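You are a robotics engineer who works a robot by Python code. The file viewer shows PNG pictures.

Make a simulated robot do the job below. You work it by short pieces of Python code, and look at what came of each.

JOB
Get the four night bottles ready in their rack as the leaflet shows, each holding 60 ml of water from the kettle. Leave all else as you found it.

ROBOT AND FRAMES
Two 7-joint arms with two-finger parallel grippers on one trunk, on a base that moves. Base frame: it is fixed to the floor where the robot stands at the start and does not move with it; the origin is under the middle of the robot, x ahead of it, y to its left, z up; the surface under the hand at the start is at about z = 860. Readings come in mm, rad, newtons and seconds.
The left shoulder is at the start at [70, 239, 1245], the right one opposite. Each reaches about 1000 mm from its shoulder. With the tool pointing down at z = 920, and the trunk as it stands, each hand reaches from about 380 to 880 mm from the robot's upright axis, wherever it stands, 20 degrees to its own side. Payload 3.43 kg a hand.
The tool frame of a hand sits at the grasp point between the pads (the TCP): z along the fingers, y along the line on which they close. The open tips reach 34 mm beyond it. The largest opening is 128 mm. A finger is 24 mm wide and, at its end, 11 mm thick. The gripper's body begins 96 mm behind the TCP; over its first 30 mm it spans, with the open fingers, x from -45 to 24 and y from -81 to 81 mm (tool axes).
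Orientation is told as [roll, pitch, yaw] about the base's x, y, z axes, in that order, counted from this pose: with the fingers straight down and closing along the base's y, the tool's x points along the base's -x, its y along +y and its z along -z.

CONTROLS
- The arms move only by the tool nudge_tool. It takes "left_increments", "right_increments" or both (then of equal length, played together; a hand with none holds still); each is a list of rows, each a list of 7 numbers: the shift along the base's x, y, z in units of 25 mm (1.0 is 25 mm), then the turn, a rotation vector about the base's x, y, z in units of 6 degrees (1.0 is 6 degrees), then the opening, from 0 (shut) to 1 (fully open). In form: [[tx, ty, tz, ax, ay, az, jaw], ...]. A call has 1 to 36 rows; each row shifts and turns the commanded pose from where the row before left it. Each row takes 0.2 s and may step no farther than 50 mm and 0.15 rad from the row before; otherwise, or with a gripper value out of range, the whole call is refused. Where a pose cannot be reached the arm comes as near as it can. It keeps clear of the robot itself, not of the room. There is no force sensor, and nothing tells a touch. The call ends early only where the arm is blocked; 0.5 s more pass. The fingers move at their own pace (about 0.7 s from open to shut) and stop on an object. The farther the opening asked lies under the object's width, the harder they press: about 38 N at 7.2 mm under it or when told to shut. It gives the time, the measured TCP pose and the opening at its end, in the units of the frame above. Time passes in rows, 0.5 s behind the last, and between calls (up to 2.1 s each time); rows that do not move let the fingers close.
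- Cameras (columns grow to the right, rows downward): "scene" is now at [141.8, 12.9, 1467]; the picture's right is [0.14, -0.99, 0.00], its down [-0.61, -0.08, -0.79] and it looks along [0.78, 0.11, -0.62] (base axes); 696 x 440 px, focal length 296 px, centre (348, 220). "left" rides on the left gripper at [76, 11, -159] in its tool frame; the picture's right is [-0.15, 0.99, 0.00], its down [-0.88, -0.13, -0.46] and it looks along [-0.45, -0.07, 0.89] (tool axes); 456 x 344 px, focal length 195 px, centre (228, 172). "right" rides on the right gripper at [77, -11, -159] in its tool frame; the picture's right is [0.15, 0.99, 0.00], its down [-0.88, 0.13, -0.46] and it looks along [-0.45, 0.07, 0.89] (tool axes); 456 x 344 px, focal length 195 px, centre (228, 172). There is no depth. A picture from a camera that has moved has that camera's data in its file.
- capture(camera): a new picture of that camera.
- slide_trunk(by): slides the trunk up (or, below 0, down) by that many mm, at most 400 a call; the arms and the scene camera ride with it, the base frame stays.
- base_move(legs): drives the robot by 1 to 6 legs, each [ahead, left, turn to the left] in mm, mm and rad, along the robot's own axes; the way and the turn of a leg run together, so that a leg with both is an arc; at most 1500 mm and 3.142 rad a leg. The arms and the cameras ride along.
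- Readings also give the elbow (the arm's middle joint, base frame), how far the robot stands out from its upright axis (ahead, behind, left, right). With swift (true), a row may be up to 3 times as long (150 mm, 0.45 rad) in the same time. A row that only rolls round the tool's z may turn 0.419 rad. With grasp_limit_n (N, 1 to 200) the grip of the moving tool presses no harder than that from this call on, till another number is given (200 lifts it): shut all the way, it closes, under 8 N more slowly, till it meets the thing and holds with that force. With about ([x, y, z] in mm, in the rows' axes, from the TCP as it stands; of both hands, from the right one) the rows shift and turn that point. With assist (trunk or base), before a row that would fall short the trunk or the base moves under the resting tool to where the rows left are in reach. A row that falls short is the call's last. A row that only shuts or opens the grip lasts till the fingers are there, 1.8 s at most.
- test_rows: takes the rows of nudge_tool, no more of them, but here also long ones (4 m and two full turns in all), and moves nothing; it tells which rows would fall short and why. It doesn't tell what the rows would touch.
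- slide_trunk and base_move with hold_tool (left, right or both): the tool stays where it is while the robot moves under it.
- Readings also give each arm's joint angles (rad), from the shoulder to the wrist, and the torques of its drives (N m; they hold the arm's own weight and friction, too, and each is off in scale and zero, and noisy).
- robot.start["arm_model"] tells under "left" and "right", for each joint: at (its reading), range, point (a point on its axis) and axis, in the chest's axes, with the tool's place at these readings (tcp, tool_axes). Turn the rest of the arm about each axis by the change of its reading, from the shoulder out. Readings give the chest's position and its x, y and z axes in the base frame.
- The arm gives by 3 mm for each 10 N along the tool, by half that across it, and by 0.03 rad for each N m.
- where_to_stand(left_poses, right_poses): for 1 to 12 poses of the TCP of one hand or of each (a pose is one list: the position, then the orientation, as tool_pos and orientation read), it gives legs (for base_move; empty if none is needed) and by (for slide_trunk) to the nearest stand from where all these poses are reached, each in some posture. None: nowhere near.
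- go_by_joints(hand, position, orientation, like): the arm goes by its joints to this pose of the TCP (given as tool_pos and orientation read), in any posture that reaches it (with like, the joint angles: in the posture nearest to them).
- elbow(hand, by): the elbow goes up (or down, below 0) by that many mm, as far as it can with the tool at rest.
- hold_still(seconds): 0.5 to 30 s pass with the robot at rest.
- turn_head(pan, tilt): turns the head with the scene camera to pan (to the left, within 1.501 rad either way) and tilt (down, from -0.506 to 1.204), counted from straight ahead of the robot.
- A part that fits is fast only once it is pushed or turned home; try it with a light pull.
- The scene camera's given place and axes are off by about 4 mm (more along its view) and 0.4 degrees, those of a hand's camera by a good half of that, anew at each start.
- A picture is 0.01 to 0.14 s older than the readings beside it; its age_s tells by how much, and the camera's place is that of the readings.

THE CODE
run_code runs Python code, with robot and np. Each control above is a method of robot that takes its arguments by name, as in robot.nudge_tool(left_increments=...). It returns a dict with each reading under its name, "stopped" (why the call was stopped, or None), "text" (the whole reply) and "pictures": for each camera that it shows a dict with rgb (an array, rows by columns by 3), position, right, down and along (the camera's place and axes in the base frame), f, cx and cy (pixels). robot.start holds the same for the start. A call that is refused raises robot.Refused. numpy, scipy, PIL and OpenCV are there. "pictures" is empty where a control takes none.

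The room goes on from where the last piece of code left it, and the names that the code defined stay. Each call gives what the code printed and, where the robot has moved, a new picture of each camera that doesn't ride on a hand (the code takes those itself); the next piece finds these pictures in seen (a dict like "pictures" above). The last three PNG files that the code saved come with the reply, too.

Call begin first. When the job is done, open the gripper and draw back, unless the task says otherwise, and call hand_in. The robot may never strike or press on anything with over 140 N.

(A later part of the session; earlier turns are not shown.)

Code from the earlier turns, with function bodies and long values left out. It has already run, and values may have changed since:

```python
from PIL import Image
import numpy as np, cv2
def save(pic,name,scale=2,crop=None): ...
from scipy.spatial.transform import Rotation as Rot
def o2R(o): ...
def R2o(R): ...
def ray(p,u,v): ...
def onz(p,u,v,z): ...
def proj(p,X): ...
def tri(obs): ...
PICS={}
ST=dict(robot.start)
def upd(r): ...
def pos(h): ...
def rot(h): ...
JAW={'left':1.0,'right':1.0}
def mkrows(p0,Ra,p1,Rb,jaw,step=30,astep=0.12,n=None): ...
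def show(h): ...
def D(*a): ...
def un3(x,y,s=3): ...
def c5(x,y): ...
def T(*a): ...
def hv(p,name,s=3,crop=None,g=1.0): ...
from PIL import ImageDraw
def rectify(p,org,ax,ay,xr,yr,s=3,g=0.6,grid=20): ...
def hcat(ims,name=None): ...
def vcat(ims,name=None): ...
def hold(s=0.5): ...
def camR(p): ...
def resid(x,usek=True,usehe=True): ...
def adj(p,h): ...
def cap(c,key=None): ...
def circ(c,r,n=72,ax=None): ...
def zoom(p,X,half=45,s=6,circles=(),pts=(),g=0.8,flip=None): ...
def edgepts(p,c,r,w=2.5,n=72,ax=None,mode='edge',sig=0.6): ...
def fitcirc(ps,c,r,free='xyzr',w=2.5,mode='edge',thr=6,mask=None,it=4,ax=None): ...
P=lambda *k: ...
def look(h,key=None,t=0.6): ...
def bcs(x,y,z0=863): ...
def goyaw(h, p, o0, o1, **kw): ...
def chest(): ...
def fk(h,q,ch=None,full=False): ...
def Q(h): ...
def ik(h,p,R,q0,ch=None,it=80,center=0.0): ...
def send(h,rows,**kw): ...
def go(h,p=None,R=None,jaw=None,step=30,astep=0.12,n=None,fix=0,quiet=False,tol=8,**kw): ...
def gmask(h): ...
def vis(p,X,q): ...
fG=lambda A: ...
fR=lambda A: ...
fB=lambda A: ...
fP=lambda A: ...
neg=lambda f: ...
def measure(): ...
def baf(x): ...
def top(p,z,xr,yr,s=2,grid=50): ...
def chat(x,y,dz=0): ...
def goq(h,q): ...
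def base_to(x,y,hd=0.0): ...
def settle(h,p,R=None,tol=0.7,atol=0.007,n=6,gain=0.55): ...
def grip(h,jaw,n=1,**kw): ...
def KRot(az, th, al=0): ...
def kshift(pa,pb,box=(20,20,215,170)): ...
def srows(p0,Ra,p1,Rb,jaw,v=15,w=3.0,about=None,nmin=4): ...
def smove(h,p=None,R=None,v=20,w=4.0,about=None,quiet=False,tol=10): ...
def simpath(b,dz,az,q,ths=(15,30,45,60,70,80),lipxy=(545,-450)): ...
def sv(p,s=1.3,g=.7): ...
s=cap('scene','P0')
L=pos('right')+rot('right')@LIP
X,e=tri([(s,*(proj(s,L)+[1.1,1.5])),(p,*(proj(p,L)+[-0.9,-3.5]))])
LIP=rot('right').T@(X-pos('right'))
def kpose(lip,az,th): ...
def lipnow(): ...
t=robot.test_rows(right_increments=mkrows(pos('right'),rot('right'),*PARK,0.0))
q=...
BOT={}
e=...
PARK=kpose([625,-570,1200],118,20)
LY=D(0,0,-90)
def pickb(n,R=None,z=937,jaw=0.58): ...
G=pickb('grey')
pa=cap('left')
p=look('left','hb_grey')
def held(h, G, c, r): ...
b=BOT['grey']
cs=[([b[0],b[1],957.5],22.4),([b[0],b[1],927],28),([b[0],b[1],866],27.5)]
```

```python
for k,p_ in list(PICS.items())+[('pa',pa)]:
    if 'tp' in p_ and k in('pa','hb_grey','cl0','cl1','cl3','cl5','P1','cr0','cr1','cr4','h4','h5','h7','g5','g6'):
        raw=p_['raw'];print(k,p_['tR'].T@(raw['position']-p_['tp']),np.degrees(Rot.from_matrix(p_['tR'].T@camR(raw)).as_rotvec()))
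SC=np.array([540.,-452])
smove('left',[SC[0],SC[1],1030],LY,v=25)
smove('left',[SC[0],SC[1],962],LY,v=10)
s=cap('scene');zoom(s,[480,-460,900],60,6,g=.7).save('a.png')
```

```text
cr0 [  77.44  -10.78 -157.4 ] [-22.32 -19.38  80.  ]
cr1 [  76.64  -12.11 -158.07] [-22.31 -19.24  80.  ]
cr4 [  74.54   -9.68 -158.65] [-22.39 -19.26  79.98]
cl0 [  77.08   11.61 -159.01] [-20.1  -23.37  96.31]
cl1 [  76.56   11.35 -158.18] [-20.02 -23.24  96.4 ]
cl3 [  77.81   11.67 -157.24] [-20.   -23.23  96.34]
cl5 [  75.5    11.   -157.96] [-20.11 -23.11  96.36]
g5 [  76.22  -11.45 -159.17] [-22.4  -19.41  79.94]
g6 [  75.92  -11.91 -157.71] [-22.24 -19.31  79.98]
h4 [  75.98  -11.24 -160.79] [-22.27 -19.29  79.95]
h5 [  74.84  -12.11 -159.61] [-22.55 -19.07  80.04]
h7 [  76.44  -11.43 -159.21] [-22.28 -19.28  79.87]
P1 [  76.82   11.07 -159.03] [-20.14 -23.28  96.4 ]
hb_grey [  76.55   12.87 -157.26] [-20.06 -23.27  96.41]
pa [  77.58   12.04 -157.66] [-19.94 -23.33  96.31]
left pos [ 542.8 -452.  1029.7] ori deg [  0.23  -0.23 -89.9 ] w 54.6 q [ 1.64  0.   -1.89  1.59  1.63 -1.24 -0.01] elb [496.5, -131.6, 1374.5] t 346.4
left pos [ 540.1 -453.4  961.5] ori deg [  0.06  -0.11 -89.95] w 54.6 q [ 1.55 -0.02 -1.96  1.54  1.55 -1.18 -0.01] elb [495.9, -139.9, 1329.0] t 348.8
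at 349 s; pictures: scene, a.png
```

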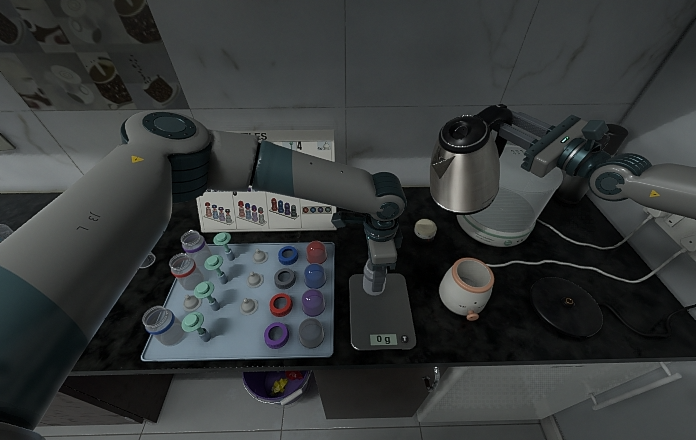

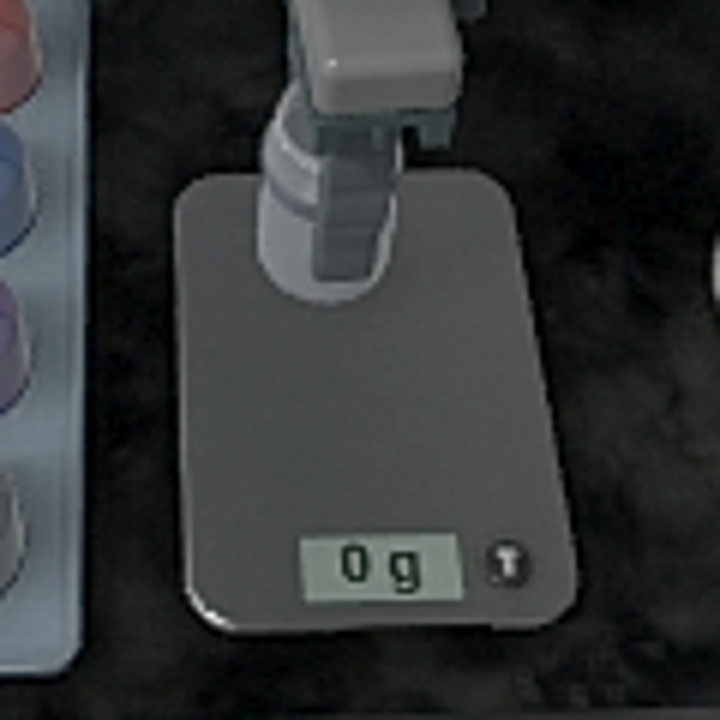

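```python
DC=np.array([409.,-456,877]); DU=np.array([-np.sin(np.radians(3.6)),-np.cos(np.radians(3.6)),0]); DV=np.array([np.cos(np.radians(3.6)),-np.sin(np.radians(3.6)),0])
def disp(p,s=3): return rectify(p,DC,DU,DV,(-38,38),(-20,20),s=s,g=0.6,grid=0)
def lab(im,t):
    o=Image.new('RGB',(im.width,im.height+14));o.paste(im,(0,14));ImageDraw.Draw(o).text((2,1),t,fill=(255,255,0));return o
def dvec(p):
    a=np.asarray(disp(p,1).convert('L'),float)[9:31,9:67];return (a-a.mean())/a.std()
Z0=dvec(cap('scene'));ims=[]
for i in range(9):
    send('left',[[0,0,-(4 if i==0 else 1.5)/25,0,0,0,JAW['left']]]);hold(0.8);s=cap('scene');c=(dvec(s)*Z0).mean()
    print(pos('left'),round(c,2));ims.append(lab(disp(s),'%.1f'%pos('left')[2]))
    if c<0.8: break
hcat(ims,'a.png')
```

```text
[ 540.2 -454.4  957.7] 1.0
[ 538.9 -453.   956.6] 1.0
[ 539.3 -452.6  955. ] 1.0
[ 537.5 -454.3  953.6] 1.0
[ 538.4 -452.1  952.8] 1.0
[ 538.7 -453.   950.9] 1.0
[ 538.9 -453.4  951. ] 0.3
at 359 s; pictures: scene, a.png
```

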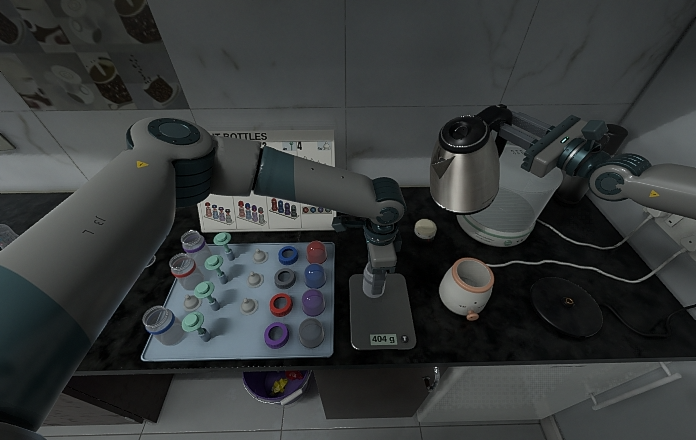

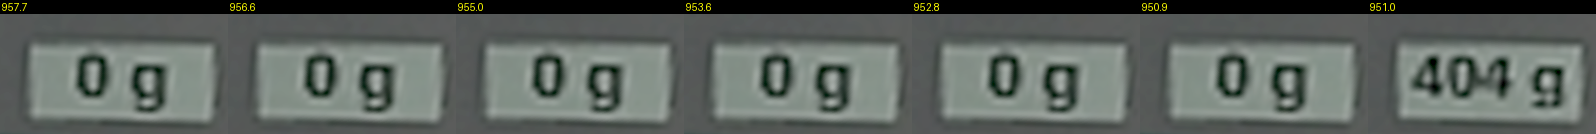

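```python
def release(h,jaw):
    w=ST[h+'_grip_width']; grip(h,(w+4)/128); grip(h,jaw)
release('left',0.62)
smove('left',pos('left')+[0,0,90],LY,v=15,quiet=True)
pv=look('left','sb1')
VIEW=([555,-335,1075],D(0,-45,-95))
JAW['left']=1.0
smove('left',*VIEW,v=20,w=5)
p=look('left','sb2');s=cap('scene','sb3')
x,e,m=fitcirc(P('sb1','sb2'),[539.5,-453,971.5],22.4,'xy',mode='bright',thr=5);print(x,e,m)
cs=[([x[0],x[1],971.5],22.4),([x[0],x[1],941],28),([x[0],x[1],880],27.5)]
hcat([zoom(q,[540,-453,930],h_,sc,circles=cs) for q,h_,sc in((pv,45,6),(p,45,6),(s,27,10))]+[disp(s)],'a.png')
hv(p,'b.png',2,g=.7)
```

```text
left width 58.3
left width 79.4
left pos [ 554.8 -334.3 1075.9] ori deg [  0.   -44.92 -95.23] w 127.9 q [ 1.37  0.66 -1.6   1.88  1.8  -0.78 -0.64] elb [420.9, 133.6, 1285.3] t 366.0
[ 538.98 -452.52  971.5    22.4 ] 0.4276074583253894 123
at 367 s; pictures: scene, a.png, b.png
```

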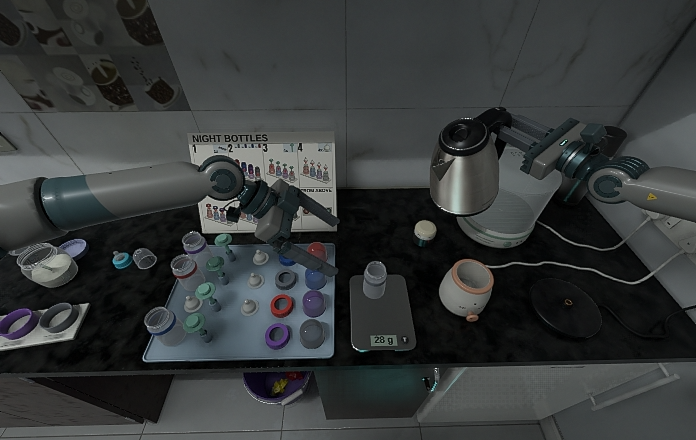

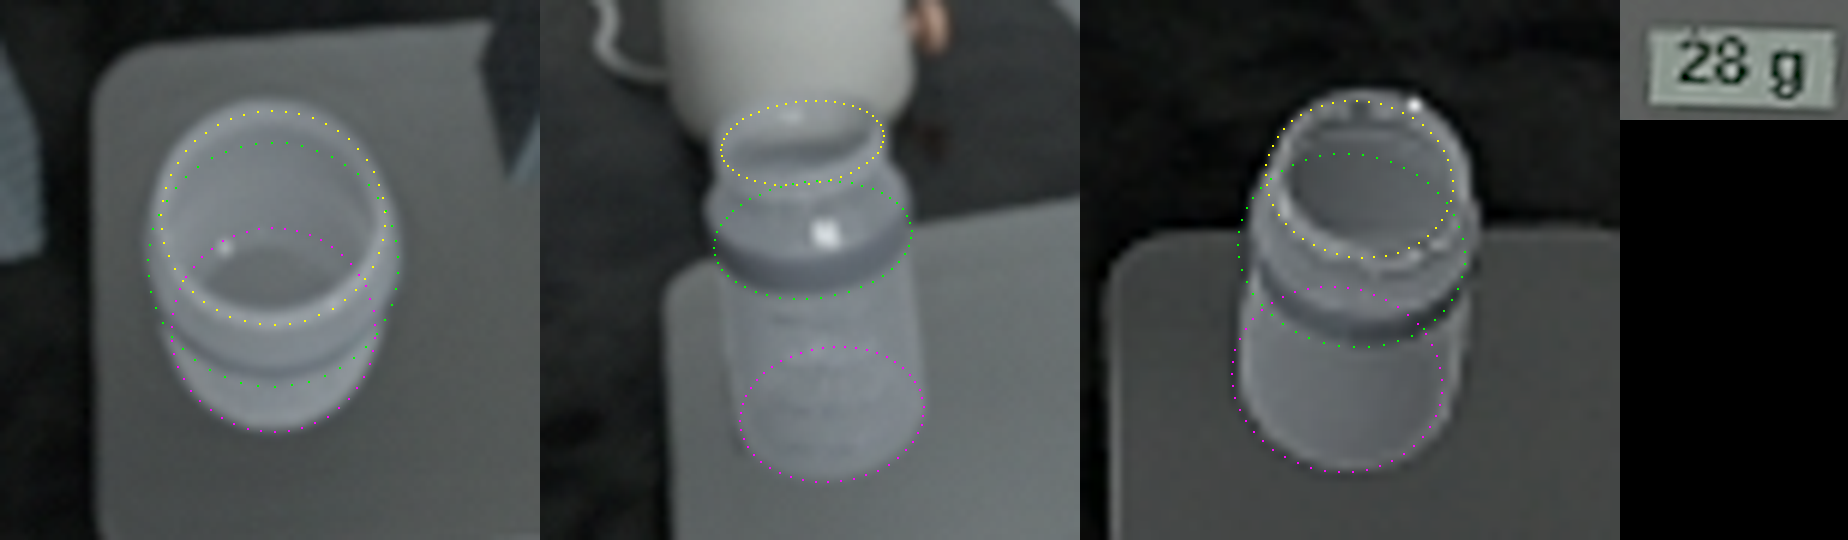

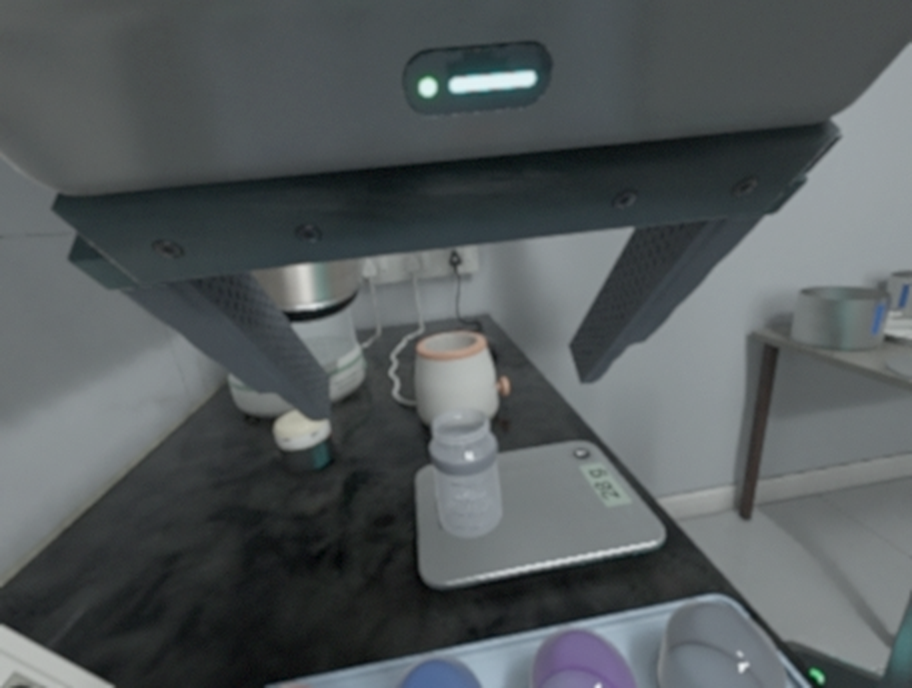

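```python
import glob,subprocess
print(subprocess.run("find / -iname '*.ttf' -o -iname '*.otf' 2>/dev/null | head -30",shell=True,capture_output=True,text=True).stdout)
prof=np.array([(17,46),(0,49),(-15,55),(-45,67),(-85,75),(-125,79),(-165,80),(-175,78),(-185,74)],float)
dzs=np.arange(-185,17,4.);rs=np.interp(dzs,prof[::-1,0],prof[::-1,1]);ang=np.radians(np.arange(0,360,5))
KP=[np.c_[np.full(len(ang),dz),82-r*np.cos(ang),r*np.sin(ang)] for dz,r in zip(dzs,rs)]
KP+=[np.c_[np.full(len(ang),-185),82-r*np.cos(ang),r*np.sin(ang)] for r in (20,40,60)]
KP+=[np.array([[-t*45,t*15,0] for t in np.linspace(0,1,12)])]
KP=np.vstack(KP)  # (up,back,side) from the lip
def cyl(Pw,c,r,zt):
    dr=np.maximum(np.linalg.norm(Pw[:,:2]-c,axis=1)-r,0);dz=np.maximum(Pw[:,2]-zt,0);return np.hypot(dr,dz).min()
def clear(lip,az,th,bc):
    Pw=np.asarray(lip)+KP@KRot(az,th+1.8).T
    ins=(Pw[:,0]<590)&(Pw[:,1]>-545)
    return dict(bot=min(cyl(Pw,bc,24,973),cyl(Pw,bc,28.5,955)),counter=Pw[:,2].min()-860,scale=(Pw[ins,2].min()-878) if ins.any() else 99,warmer=min(cyl(Pw,[503,-677],52,973),cyl(Pw,[503,-677],63,930)),timer=cyl(Pw,[711,-632],34,925))
AZ=118;sp=np.array([np.cos(np.radians(AZ)),np.sin(np.radians(AZ)),0]);BC=np.array([540,-453.5])
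for th in range(20,90,5):
    for z in np.arange(986,1100,2):
        c=clear([*(BC-sp[:2]*8),z],AZ,th,BC)
        if c['bot']>7 and c['counter']>12 and c['scale']>10 and c['warmer']>10 and c['timer']>10: break
    print(th,z,{k:round(float(v)) for k,v in c.items()})
```

```text
20 1080 {'bot': 30, 'counter': 51, 'scale': 33, 'warmer': 10, 'timer': 32}
25 1092 {'bot': 43, 'counter': 70, 'scale': 52, 'warmer': 10, 'timer': 52}
30 1086 {'bot': 51, 'counter': 73, 'scale': 63, 'warmer': 11, 'timer': 55}
35 1076 {'bot': 55, 'counter': 73, 'scale': 77, 'warmer': 11, 'timer': 53}
40 1062 {'bot': 55, 'counter': 69, 'scale': 84, 'warmer': 10, 'timer': 48}
45 1048 {'bot': 54, 'counter': 67, 'scale': 87, 'warmer': 10, 'timer': 42}
50 1034 {'bot': 51, 'counter': 66, 'scale': 87, 'warmer': 10, 'timer': 37}
55 1020 {'bot': 41, 'counter': 65, 'scale': 86, 'warmer': 11, 'timer': 32}
60 1004 {'bot': 28, 'counter': 64, 'scale': 81, 'warmer': 10, 'timer': 27}
65 988 {'bot': 14, 'counter': 62, 'scale': 75, 'warmer': 10, 'timer': 24}
70 986 {'bot': 13, 'counter': 75, 'scale': 83, 'warmer': 15, 'timer': 31}
75 986 {'bot': 13, 'counter': 90, 'scale': 93, 'warmer': 23, 'timer': 41}
80 986 {'bot': 13, 'counter': 104, 'scale': 101, 'warmer': 31, 'timer': 54}
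85 986 {'bot': 13, 'counter': 119, 'scale': 108, 'warmer': 41, 'timer': 69}
at 367 s; pictures: none, as the robot has not moved
```

```python
print('timer',tri([(PICS['sb2'],*un3(302,427,2)),(PICS['w2'],*un3(803,678)),(PICS['sb3'],425,227)]))
ZT={}
for az in(125,132,138,145):
    sp=np.array([np.cos(np.radians(az)),np.sin(np.radians(az)),0]);o=[]
    for th in range(20,90,5):
        for z in np.arange(986,1120,2):
            c=clear([*(BC-sp[:2]*8),z],az,th,BC)
            if c['bot']>7 and c['counter']>12 and c['scale']>10 and c['warmer']>10 and c['timer']>10: break
        o.append(int(z))
    print(az,o);ZT[az]=o
q=Q('right')
for th in range(20,90,10):
    tp,R=kpose([545,-460,np.interp(th,range(20,90,5),ZT[132])],132,th);q,e=ik('right',tp,R,q);pts=fk('right',q,full=True)[2];print(th,tp.round(),q,round(e,1),pts[3].round(),pts[5].round())
```

```text
timer (array([ 711.92, -633.62,  908.56]), [array([0.7, 1.1]), array([-0.6,  1.4]), array([-0.6,  1.8])])
125 [1058, 1050, 1030, 1018, 1006, 996, 986, 986, 986, 986, 986, 986, 986, 986]
132 [1058, 1046, 1028, 1016, 1006, 994, 986, 986, 986, 986, 986, 986, 986, 986]
138 [1056, 1040, 1028, 1016, 1006, 994, 986, 986, 986, 986, 986, 986, 986, 986]
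145 [1056, 1042, 1032, 1018, 1008, 996, 986, 986, 986, 986, 986, 986, 986, 986]
20 [ 684. -615. 1091.] [ 1.28  1.09 -1.92  1.76 -1.77 -0.57 -0.43] 0.0 [ 289. -948. 1279.] [ 509. -773. 1091.]
30 [ 678. -609. 1096.] [ 1.26  1.1  -1.89  1.8  -1.73 -0.54 -0.65] 0.0 [ 285. -951. 1278.] [ 503. -767. 1097.]
40 [ 668. -598. 1108.] [ 1.25  1.12 -1.86  1.86 -1.66 -0.51 -0.91] 0.0 [ 279. -954. 1278.] [ 493. -756. 1108.]
50 [ 655. -583. 1119.] [ 1.24  1.13 -1.83  1.93 -1.55 -0.49 -1.22] 0.0 [ 274. -957. 1278.] [ 479. -740. 1119.]
60 [ 638. -564. 1145.] [ 1.26  1.15 -1.81  2.05 -1.35 -0.47 -1.6 ] 0.0 [ 269. -961. 1285.] [ 462. -721. 1145.]
70 [ 618. -541. 1167.] [ 1.32  1.15 -1.85  2.15 -1.14 -0.5  -1.98] 0.0 [ 271. -961. 1296.] [ 442. -699. 1167.]
80 [ 595. -517. 1183.] [ 1.39  1.13 -1.92  2.26 -0.97 -0.58 -2.32] 0.0 [ 281. -957. 1306.] [ 420. -675. 1183.]
at 367 s; pictures: none, as the robot has not moved
```

```python
AZ=132;sp=np.array([np.cos(np.radians(AZ)),np.sin(np.radians(AZ)),0]);sd=np.array([sp[1],-sp[0],0])
def tiltnow():
    R=rot('right');return np.degrees(np.arctan2(R[:,0]@sp,R[2,0]))
def kgo(lip,th,az=None,v=10,w=1.5,**kw):
    tp,R=kpose(lip,AZ if az is None else az,th);smove('right',tp,R,v=v,w=w,about=LIP,**kw)
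def lipview(name='a.png',extra=()):
    p=cap('left');s=cap('scene');L=lipnow();M=[*BC,973]
    cs=[(M,22.4)]
    hcat([zoom(p,(L+M)/2,40,8,circles=cs,pts=[L],g=.7),zoom(s,(L+M)/2,25,13,circles=cs,pts=[L],g=.7),disp(s)],name);return p,s
kgo([BC[0]+25,BC[1]-28,1120],25,v=12)
kgo([*(BC-sp[:2]*8),1040],35);hold(1)
print(lipnow(),tiltnow(),ST['right_grip_width'],ST['right_joint torques'],kshift(PICS['h5'],cap('right'),(60,60,215,170)))
p,s=lipview()
```

```text
right pos [ 701.7 -635.2 1171.2] ori deg [ 90.47  65.15 -47.33] w 26.1 q [ 1.35  1.17 -1.82  1.8  -1.9  -0.43 -0.32] elb [267.0, -960.5, 1314.6] t 370.4
right pos [ 673.3 -603.2 1124.6] ori deg [ 89.5   54.95 -48.47] w 25.0 q [ 1.18  1.14 -1.74  1.86 -1.71 -0.45 -0.78] elb [263.4, -954.7, 1278.6] t 373.4
[ 544.23 -459.32 1038.96] 35.05243248028986 25.0 [24.31, 6.69, 15.6, 4.71, 0.29, -4.56, 0.99] ((0.5751502854688226, -0.36028376760341274), 0.31008484164873756)
at 374 s; pictures: scene, a.png
```

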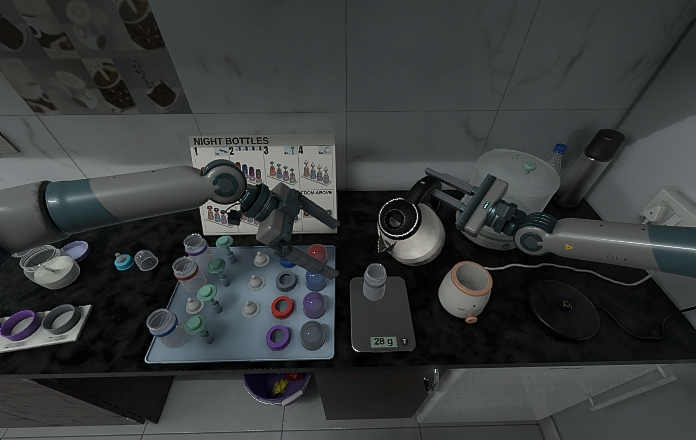

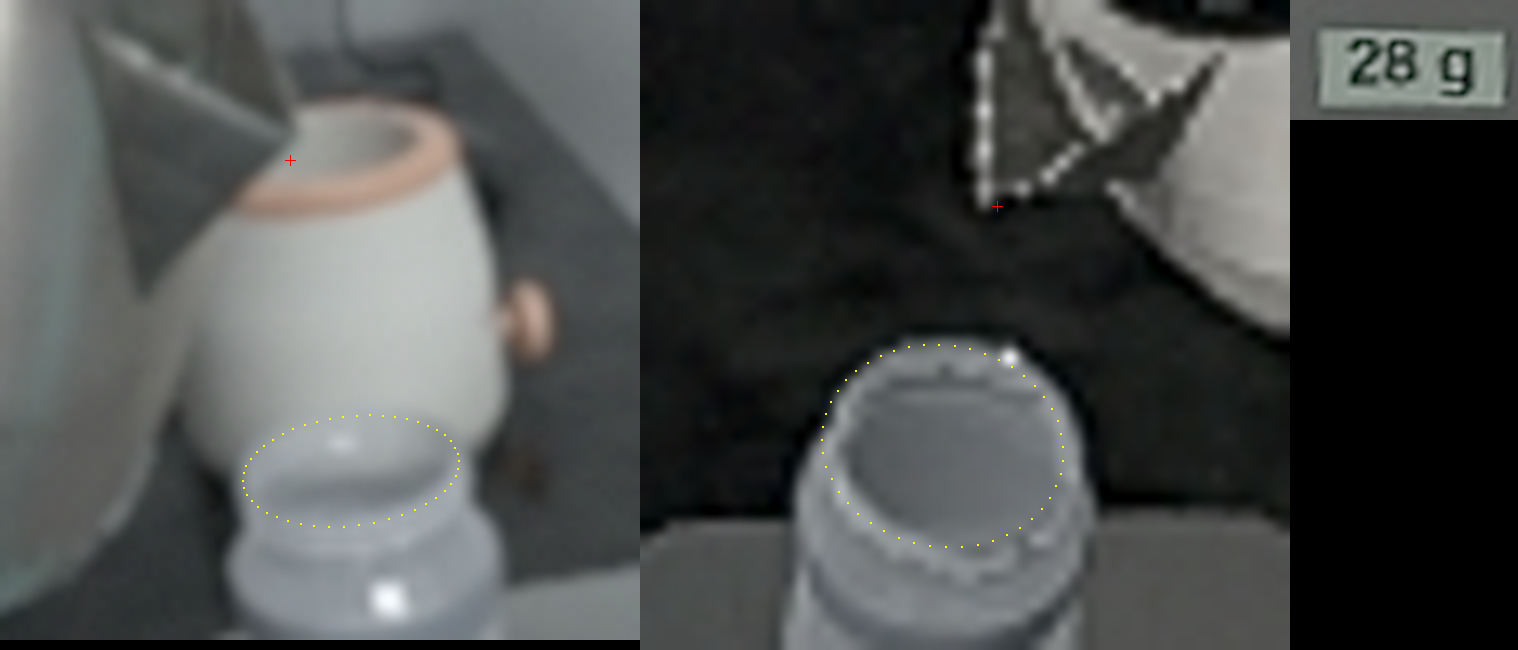

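```python
def relip(p,s,dl,ds):
    global LIP
    L=lipnow();X,e=tri([(s,*(proj(s,L)+ds)),(p,*(proj(p,L)-np.array(dl)))]);LIP=rot('right').T@(X-pos('right'));print('lip',X,e,LIP)
relip(p,s,[1,-3.5],[-1.8,-0.3])
def dimg(p,s=2): return np.asarray(disp(p,s).convert('L'),np.float32)
def dcrop(p):
    a=dimg(p);m=(a>0.5*(a.max()*0.9+np.median(a[:6]))).astype(np.uint8)
    m=cv2.morphologyEx(m,cv2.MORPH_CLOSE,np.ones((15,15),np.uint8));ys,xs=np.nonzero(m)
    return cv2.getRectSubPix(a,(112,42),(float(xs.mean()),float(ys.mean())))
def dsim(ref,p): return float(cv2.matchTemplate(dimg(p),ref,cv2.TM_CCOEFF_NORMED).max())
REF=dcrop(s)
def tiltrows(dth,dl=(0,0,0),n=1):
    R=rot('right');rv=-sd*np.radians(dth);rows=[];a=R@LIP
    for i in range(n):
        a2=Rot.from_rotvec(rv/n).apply(a);rows.append(list((a-a2+np.array(dl)/n)/25)+list(np.degrees(rv/n)/6)+[0.0]);a=a2
    return rows
ZR=[[0,0,0,0,0,0,0.0]]
for i in range(7):
    send('right',tiltrows(2,[0,0,-6],3));s=cap('scene');c=dsim(REF,s);print(round(tiltnow(),1),lipnow(),round(c,3),ST['clock'])
    if c<0.93: send('right',tiltrows(-5,[0,0,10],2));break
hold(1);print(ST['right_grip_width'],ST['right_joint torques'],Q('right'))
p,s=lipview()
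```

```text
lip [ 541.93 -454.57 1045.21] [array([ 0.1, -0.4]), array([-0.5, -0.3])] [  48.65 -207.91    1.96]
36.9 [ 543.5  -455.4  1038.82] 0.995 376.0
39.1 [ 542.03 -453.73 1032.04] 0.995 377.0
41.0 [ 542.1  -454.82 1028.46] 0.995 377.9
43.0 [ 544.59 -456.79 1020.42] 0.996 379.0
45.0 [ 541.95 -454.06 1015.71] 0.997 380.2
47.0 [ 542.9  -456.7  1009.23] 0.997 381.2
49.1 [ 543.29 -455.92 1002.85] 0.995 382.3
23.2 [23.33, 7.24, 15.41, 5.04, -0.22, -4.3, 0.76] [ 1.14  1.15 -1.69  1.93 -1.59 -0.43 -1.19]
at 383 s; pictures: scene, a.png
```

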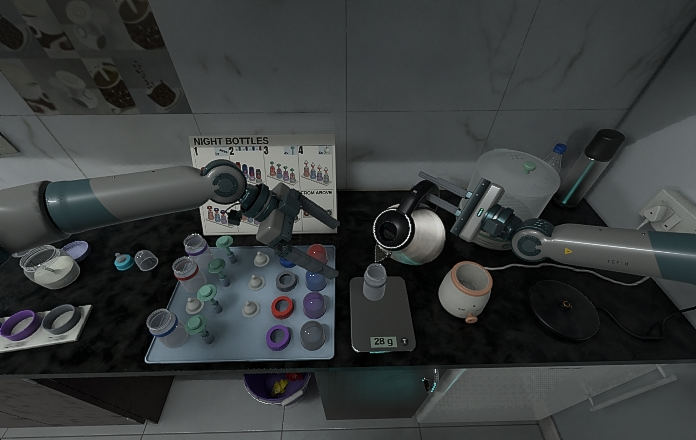

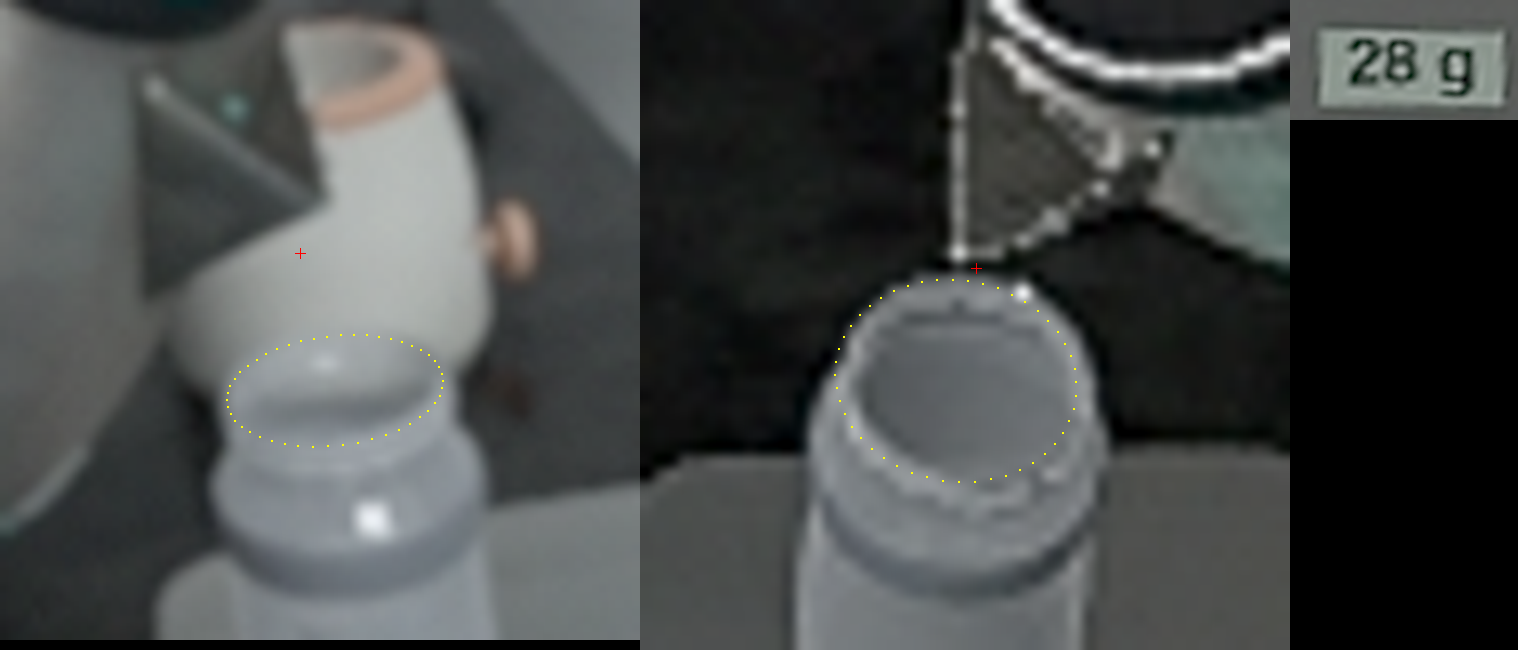

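```python
relip(p,s,[3.6,-6.3],[-2.2,-1.2])
AIM=np.r_[BC-sp[:2]*7,996]
def lipfix(tg,gain=0.9):
    e=np.asarray(tg)-lipnow(); assert np.linalg.norm(e)<30; send('right',tiltrows(0,e*gain,max(2,int(np.linalg.norm(e)/3))))
lipfix(AIM);print(lipnow())
for i in range(5):
    send('right',tiltrows(1.2,[0.3,-0.3,-1],2)+ZR);s=cap('scene');c=dsim(REF,s);print(round(tiltnow(),1),lipnow(),round(c,3),ST['right_grip_width'],ST['clock'])
    if c<0.97: send('right',tiltrows(-4,[0,0,0],2));break
hold(1);print(ST['right_grip_width'],ST['right_joint torques'],Q('right'))
p,s=lipview()
save(cap('right'),'b.png',2)
```

```text
lip [ 537.78 -448.78 1015.95] [array([-0. ,  0.1]), array([0.1, 0.1])] [  63.95 -203.96    2.44]
[ 542.18 -456.28  997.55]
50.6 [ 544.68 -458.05  995.15] 0.979 23.2 386.0
51.4 [ 544.05 -456.74  998.05] 0.976 22.9 386.7
52.5 [ 543.77 -458.28  996.73] 0.971 22.9 387.4
53.9 [ 546.5  -459.38  995.96] 0.983 22.9 388.3
55.0 [ 544.62 -460.82  991.86] 0.975 22.9 389.2
22.9 [23.68, 6.25, 15.76, 5.1, -0.44, -4.23, 0.52] [ 1.14  1.15 -1.7   1.93 -1.6  -0.44 -1.28]
at 390 s; pictures: scene, a.png, b.png
```

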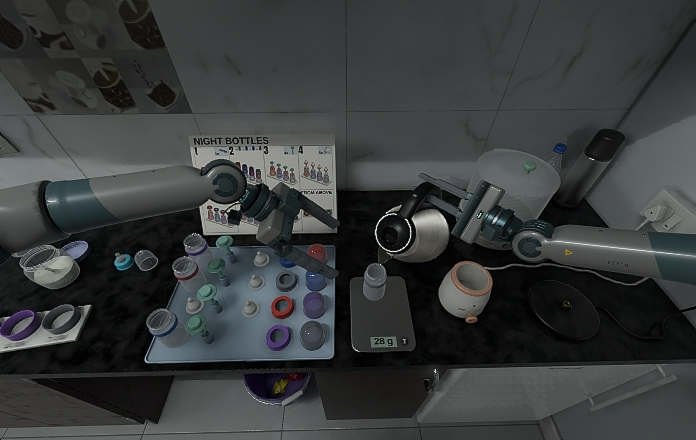

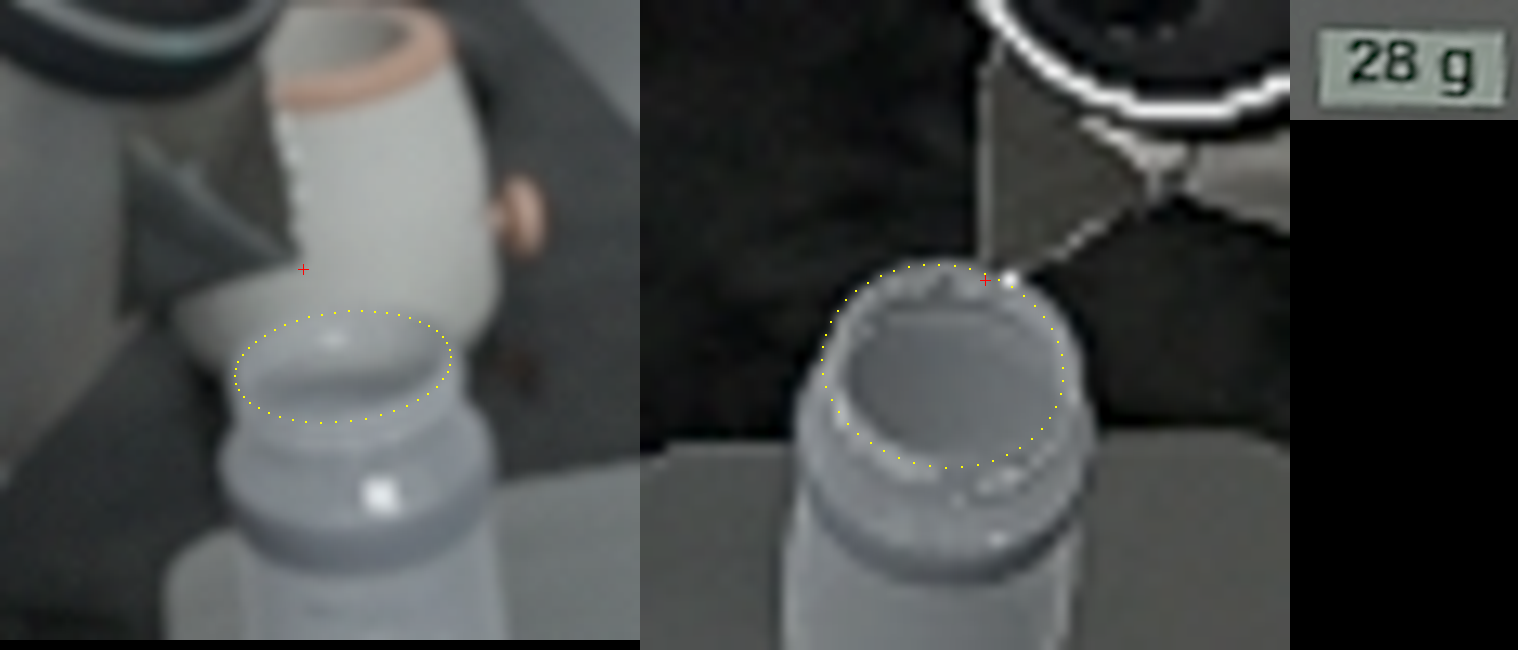

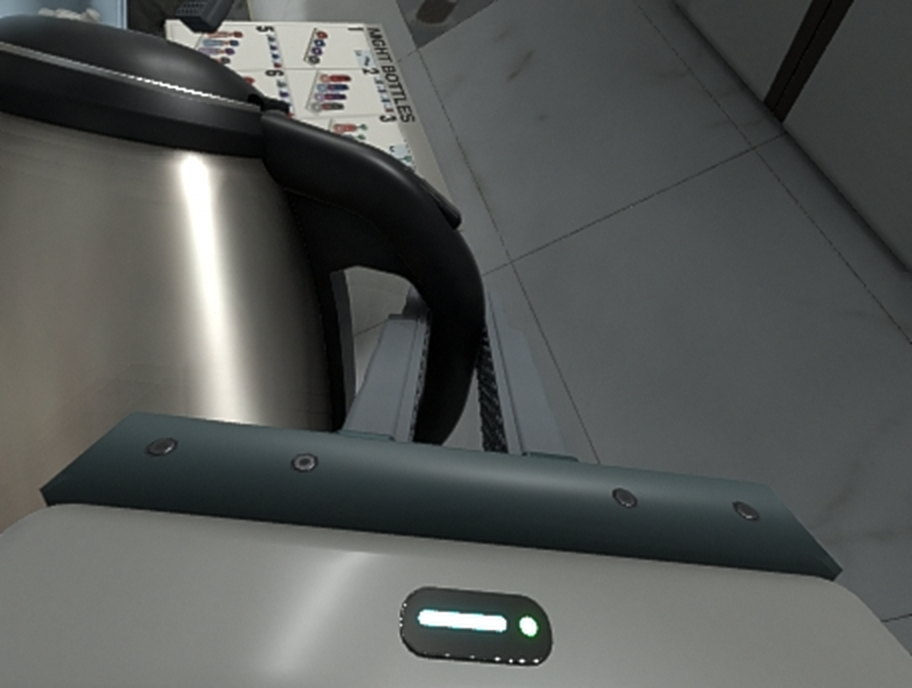

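```python
relip(p,s,[0,-1],[-0.8,-0.6])
AIM=np.r_[BC-sp[:2]*7,991]
LOG=[]
def frame():
    s=cap('scene');p=cap('left');f=dict(t=ST['clock'],th=tiltnow(),lip=lipnow(),s=s,p=p);LOG.append(f);return f
def sheet(fs,name='a.png',per=7):
    ims=[vcat([lab(disp(f['s']),'t%.1f th%.1f'%(f['t'],f['th'])),zoom(f['p'],[*BC,965],28,4,g=.7)]) for f in fs]
    vcat([hcat(ims[i:i+per]) for i in range(0,len(ims),per)],name)
f=frame();REF=dcrop(f['s']);errs=[]
for i in range(12):
    errs.append(AIM-lipnow());e=np.mean(errs[-3:],0)*0.3
    send('right',tiltrows(0.8,e,2)+ZR);f=frame();c=dsim(REF,f['s']);print(round(tiltnow(),1),lipnow(),round(c,3),ST['right_grip_width'],ST['clock'])
    if c<0.95:
        send('right',tiltrows(-4,[0,0,0],2));frame();break
    REF=dcrop(f['s'])
hold(1);frame();print(ST['right_joint torques'],Q('right'))
sheet(LOG[-14:],'b.png');p,s=lipview()
```

```text
lip [ 544.95 -458.71  994.63] [array([ 0., -0.]), array([-0., -0.])] [  66.81 -202.57    3.86]
56.1 [ 546.35 -456.62  994.29] 0.993 22.9 390.9
56.7 [ 545.62 -458.95  994.1 ] 0.987 22.9 391.5
57.5 [ 544.52 -458.6   992.17] 0.992 22.9 392.5
58.4 [ 545.59 -457.04  991.56] 0.986 22.9 393.1
58.9 [ 544.19 -455.65  991.42] 0.988 22.9 393.9
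60.0 [ 543.09 -458.98  990.84] 0.993 22.9 394.6
60.9 [ 543.82 -459.79  989.92] 0.986 22.9 395.3
61.5 [ 546.12 -459.31  991.89] 0.997 22.9 396.4
62.3 [ 543.61 -459.98  989.72] 0.987 22.9 397.2
63.1 [ 543.78 -459.19  990.25] 0.99 22.9 398.0
63.9 [ 544.36 -458.5   991.15] 0.958 22.9 398.9
64.8 [ 545.43 -458.25  990.73] 0.997 22.9 399.7
[23.76, 5.95, 16.2, 4.56, -0.79, -3.99, 0.32] [ 1.16  1.17 -1.7   2.02 -1.42 -0.43 -1.64]
at 401 s; pictures: scene, b.png, a.png
```

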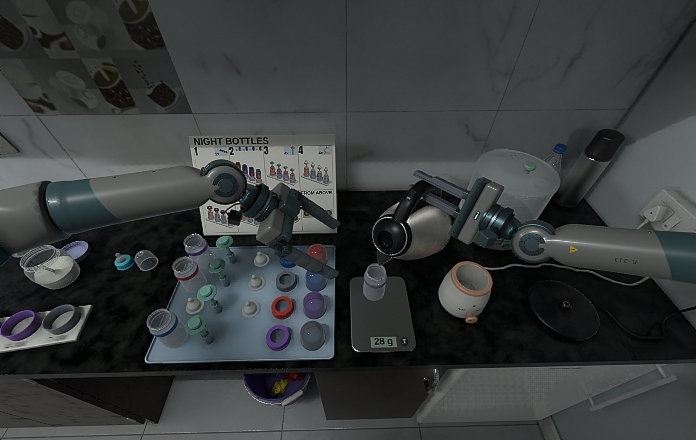

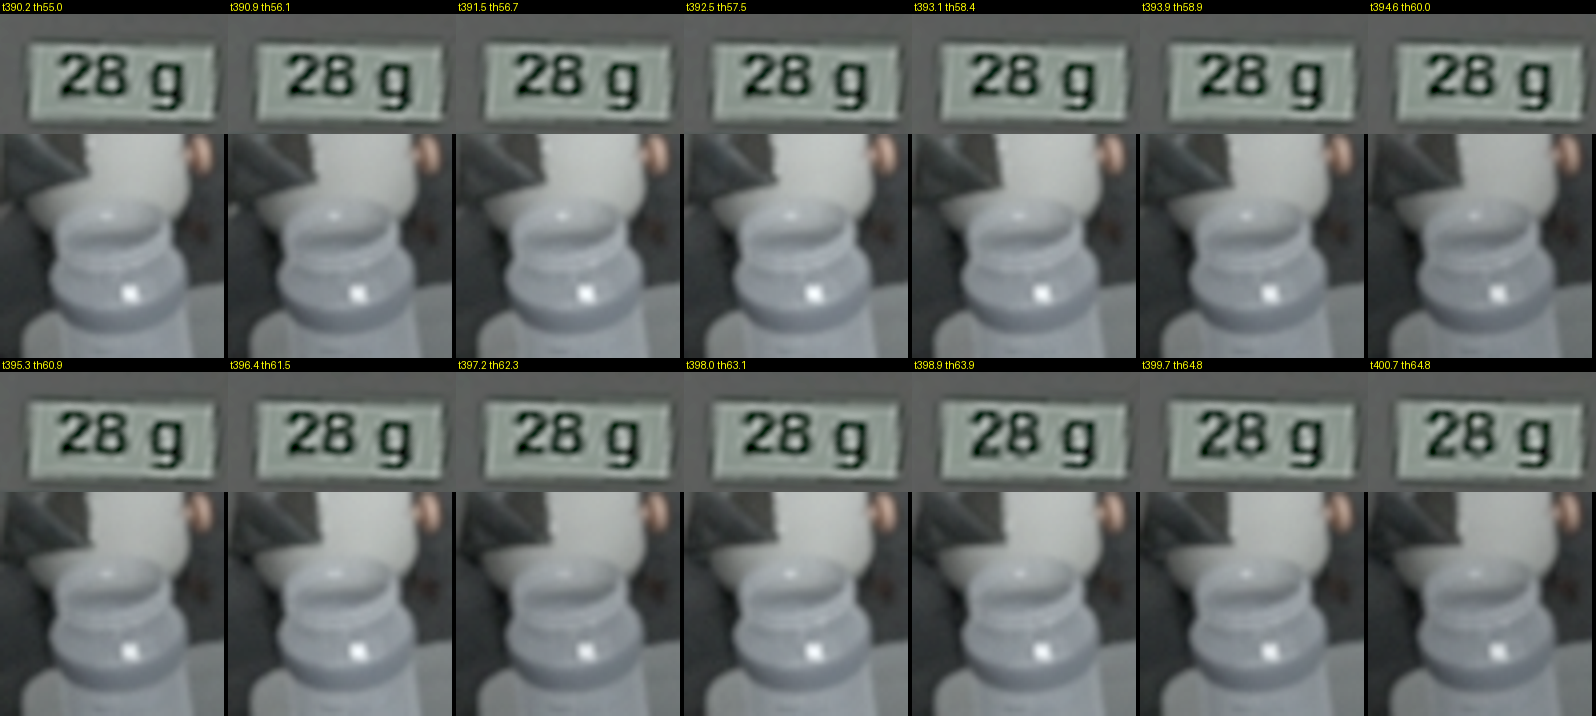

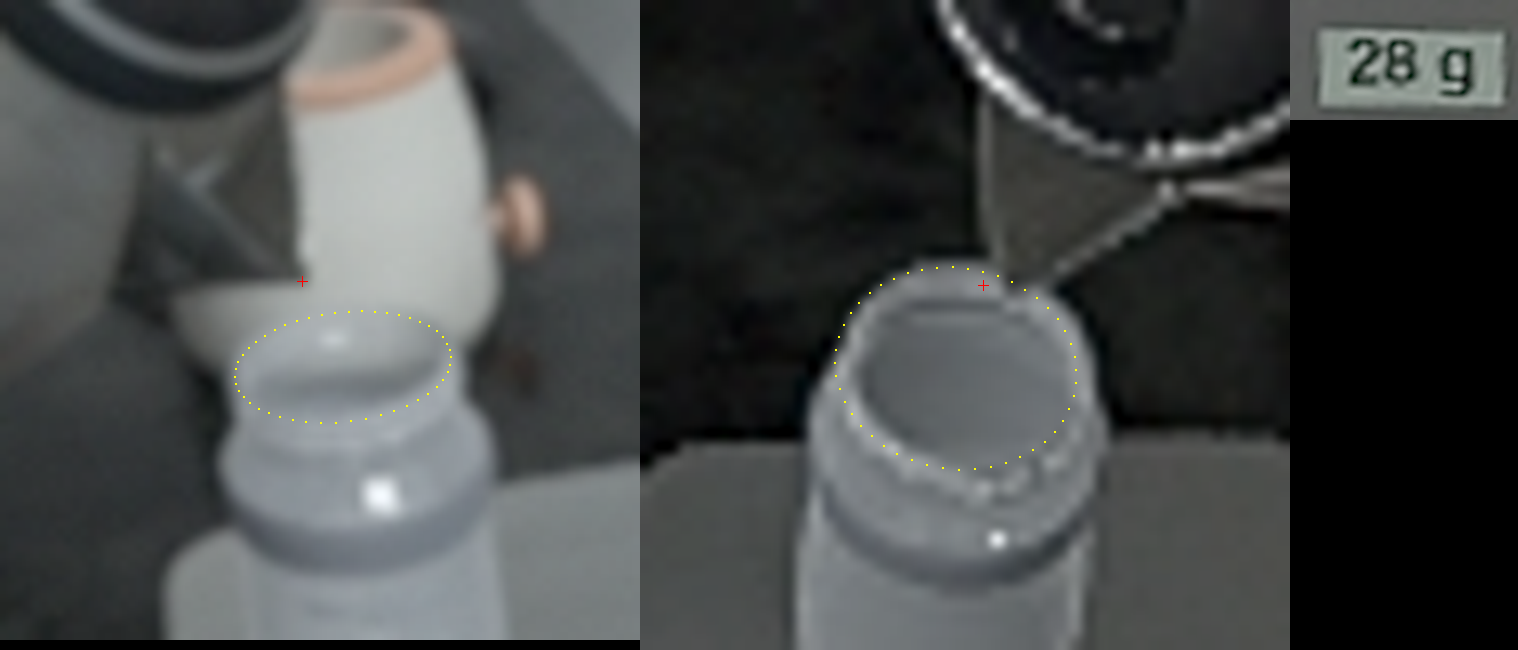

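```python
relip(p,s,[0,-0.5],[1.0,0.5])
AIM=np.r_[BC-sp[:2]*5.5,990]
def seek(nmax,step=0.8,thr=0.945):
    f=frame();REF=dcrop(f['s']);errs=[]
    for i in range(nmax):
        errs.append(AIM-lipnow());e=np.mean(errs[-3:],0)*0.3
        send('right',tiltrows(step,e,2)+ZR);f=frame();c=dsim(REF,f['s']);print(round(tiltnow(),1),lipnow(),round(c,3),ST['right_grip_width'],ST['clock'])
        if c<thr: return True
        REF=dcrop(f['s'])
    return False
if seek(11):
    send('right',tiltrows(-4,[0,0,0],2));frame()
hold(1);frame();print(ST['right_joint torques'],Q('right'))
sheet(LOG[-14:],'b.png');p,s=lipview()
```

```text
lip [ 544.9  -460.82  989.77] [array([ 0.1, -0.2]), array([-0.2, -0.1])] [  65.31 -202.59    1.67]
65.8 [ 542.6  -460.39  989.97] 0.995 22.9 401.5
66.3 [ 542.91 -459.83  990.55] 0.997 22.9 402.3
67.4 [ 544.4 -457.9  988.5] 0.994 22.9 403.4
68.1 [ 544.15 -456.97  990.99] 0.998 22.9 404.2
69.0 [ 544.36 -458.18  988.73] 0.996 22.9 404.9
69.5 [ 543.46 -457.15  992.14] 0.997 22.9 405.7
70.5 [ 542.42 -458.19  992.18] 0.95 22.9 406.5
71.3 [ 545.07 -457.67  990.4 ] 0.863 22.9 408.2
[22.6, 6.14, 15.08, 5.68, -1.06, -3.76, 0.19] [ 1.18  1.18 -1.69  2.07 -1.31 -0.42 -1.78]
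at 412 s; pictures: scene, b.png, a.png
```

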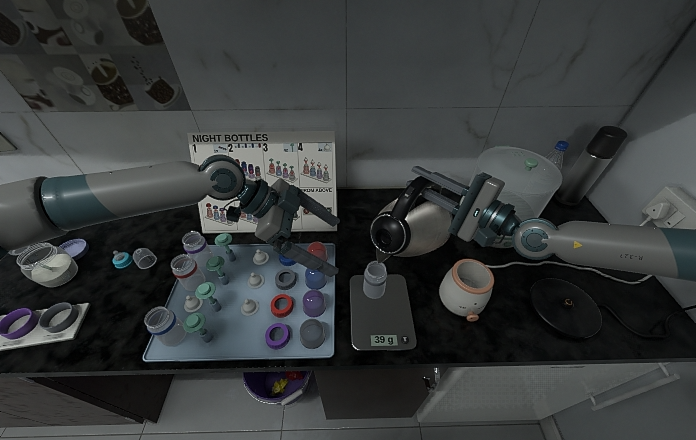

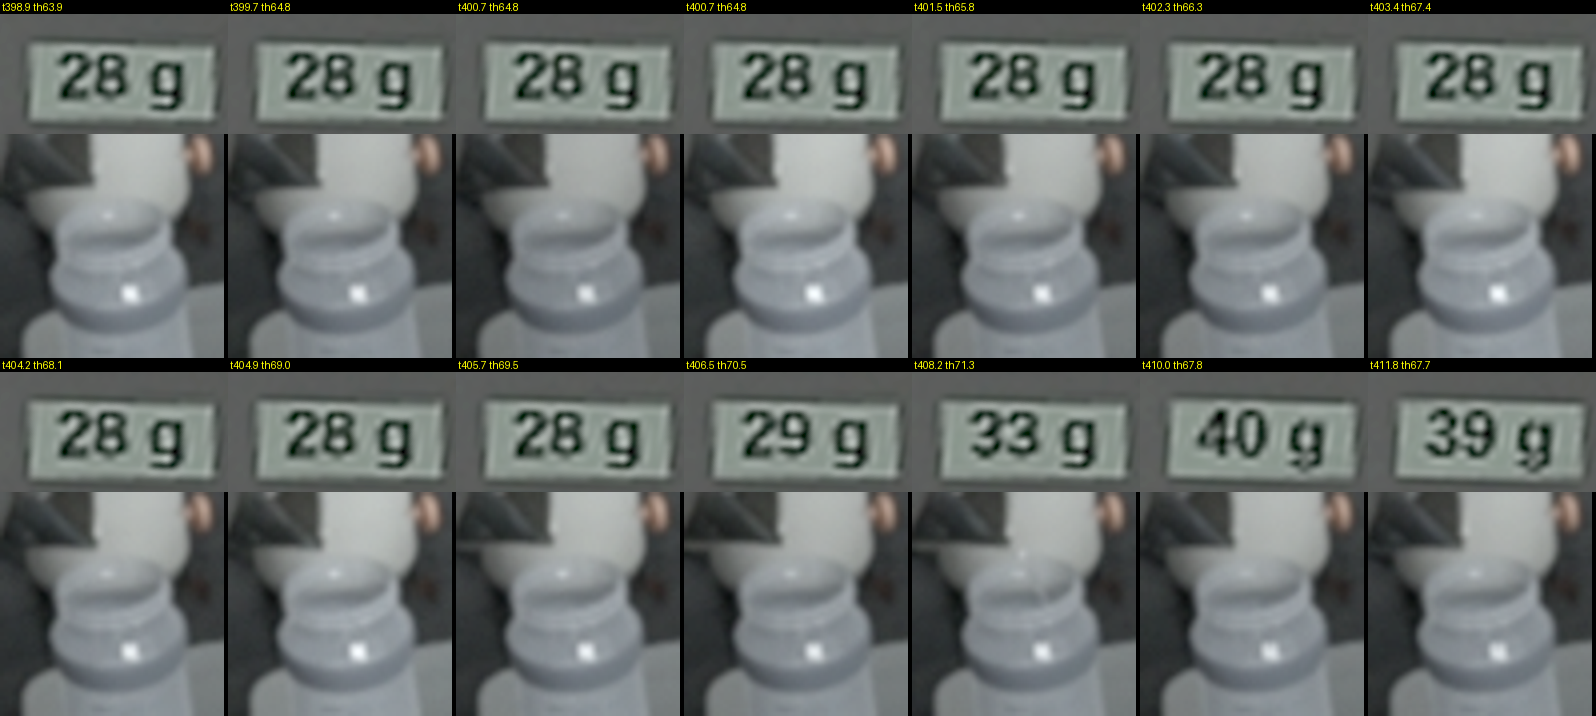

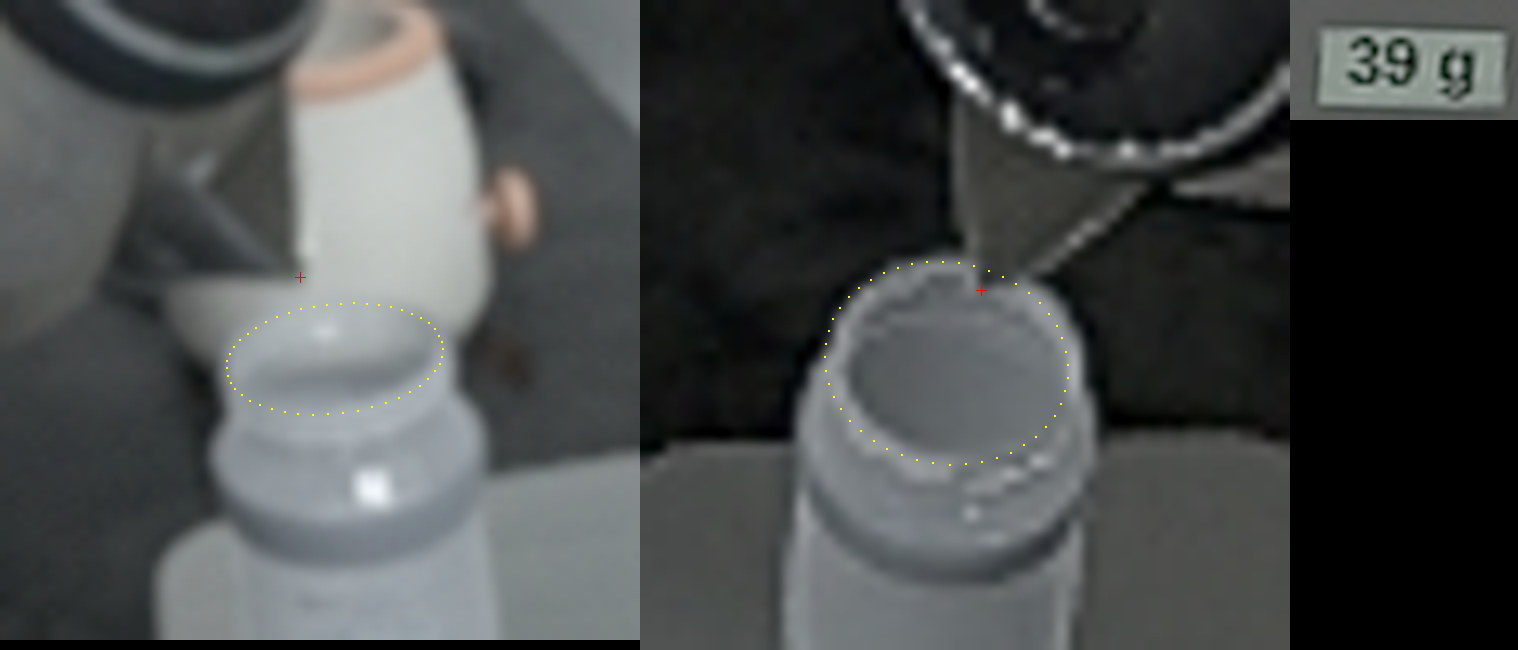

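```python
PUL=[]
def pulse(top,nh,back=3.5,nup=3,ndn=2,up=None):
    th0=tiltnow();A=top-th0 if up is None else up
    e=(AIM-lipnow())*0.3
    rows=tiltrows(A,e,nup)+ZR*nh
    R=rot('right');a=Rot.from_rotvec(-sd*np.radians(A)).apply(R@LIP)
    for i in range(ndn):
        a2=Rot.from_rotvec(sd*np.radians(back)/ndn).apply(a);rows.append(list((a-a2)/25)+list(sd*back/ndn/6)+[0.0]);a=a2
    assert len(rows)<=36
    t0=ST['clock'];send('right',rows);t1=ST['clock'];hold(2);f=frame()
    print('from %.2f by %.2f hold %d -> %.2f; took %.1f'%(th0,A,nh,tiltnow(),t1-t0),lipnow(),ST['right_grip_width']);PUL.append((th0,A,nh,tiltnow()))
    hcat([disp(f['s'],5),rectify(f['p'],DC,DU,DV,(-38,38),(-20,20),s=5,grid=0),zoom(f['p'],[*BC,935],40,5,g=.7),zoom(f['s'],[*BC,950],25,8,g=.7)],'a.png')
pulse(72.2,15)
```

```text
from 67.71 by 4.49 hold 15 -> 68.63; took 4.4 [ 544.2  -457.92  988.53] 22.9
at 418 s; pictures: scene, a.png
```

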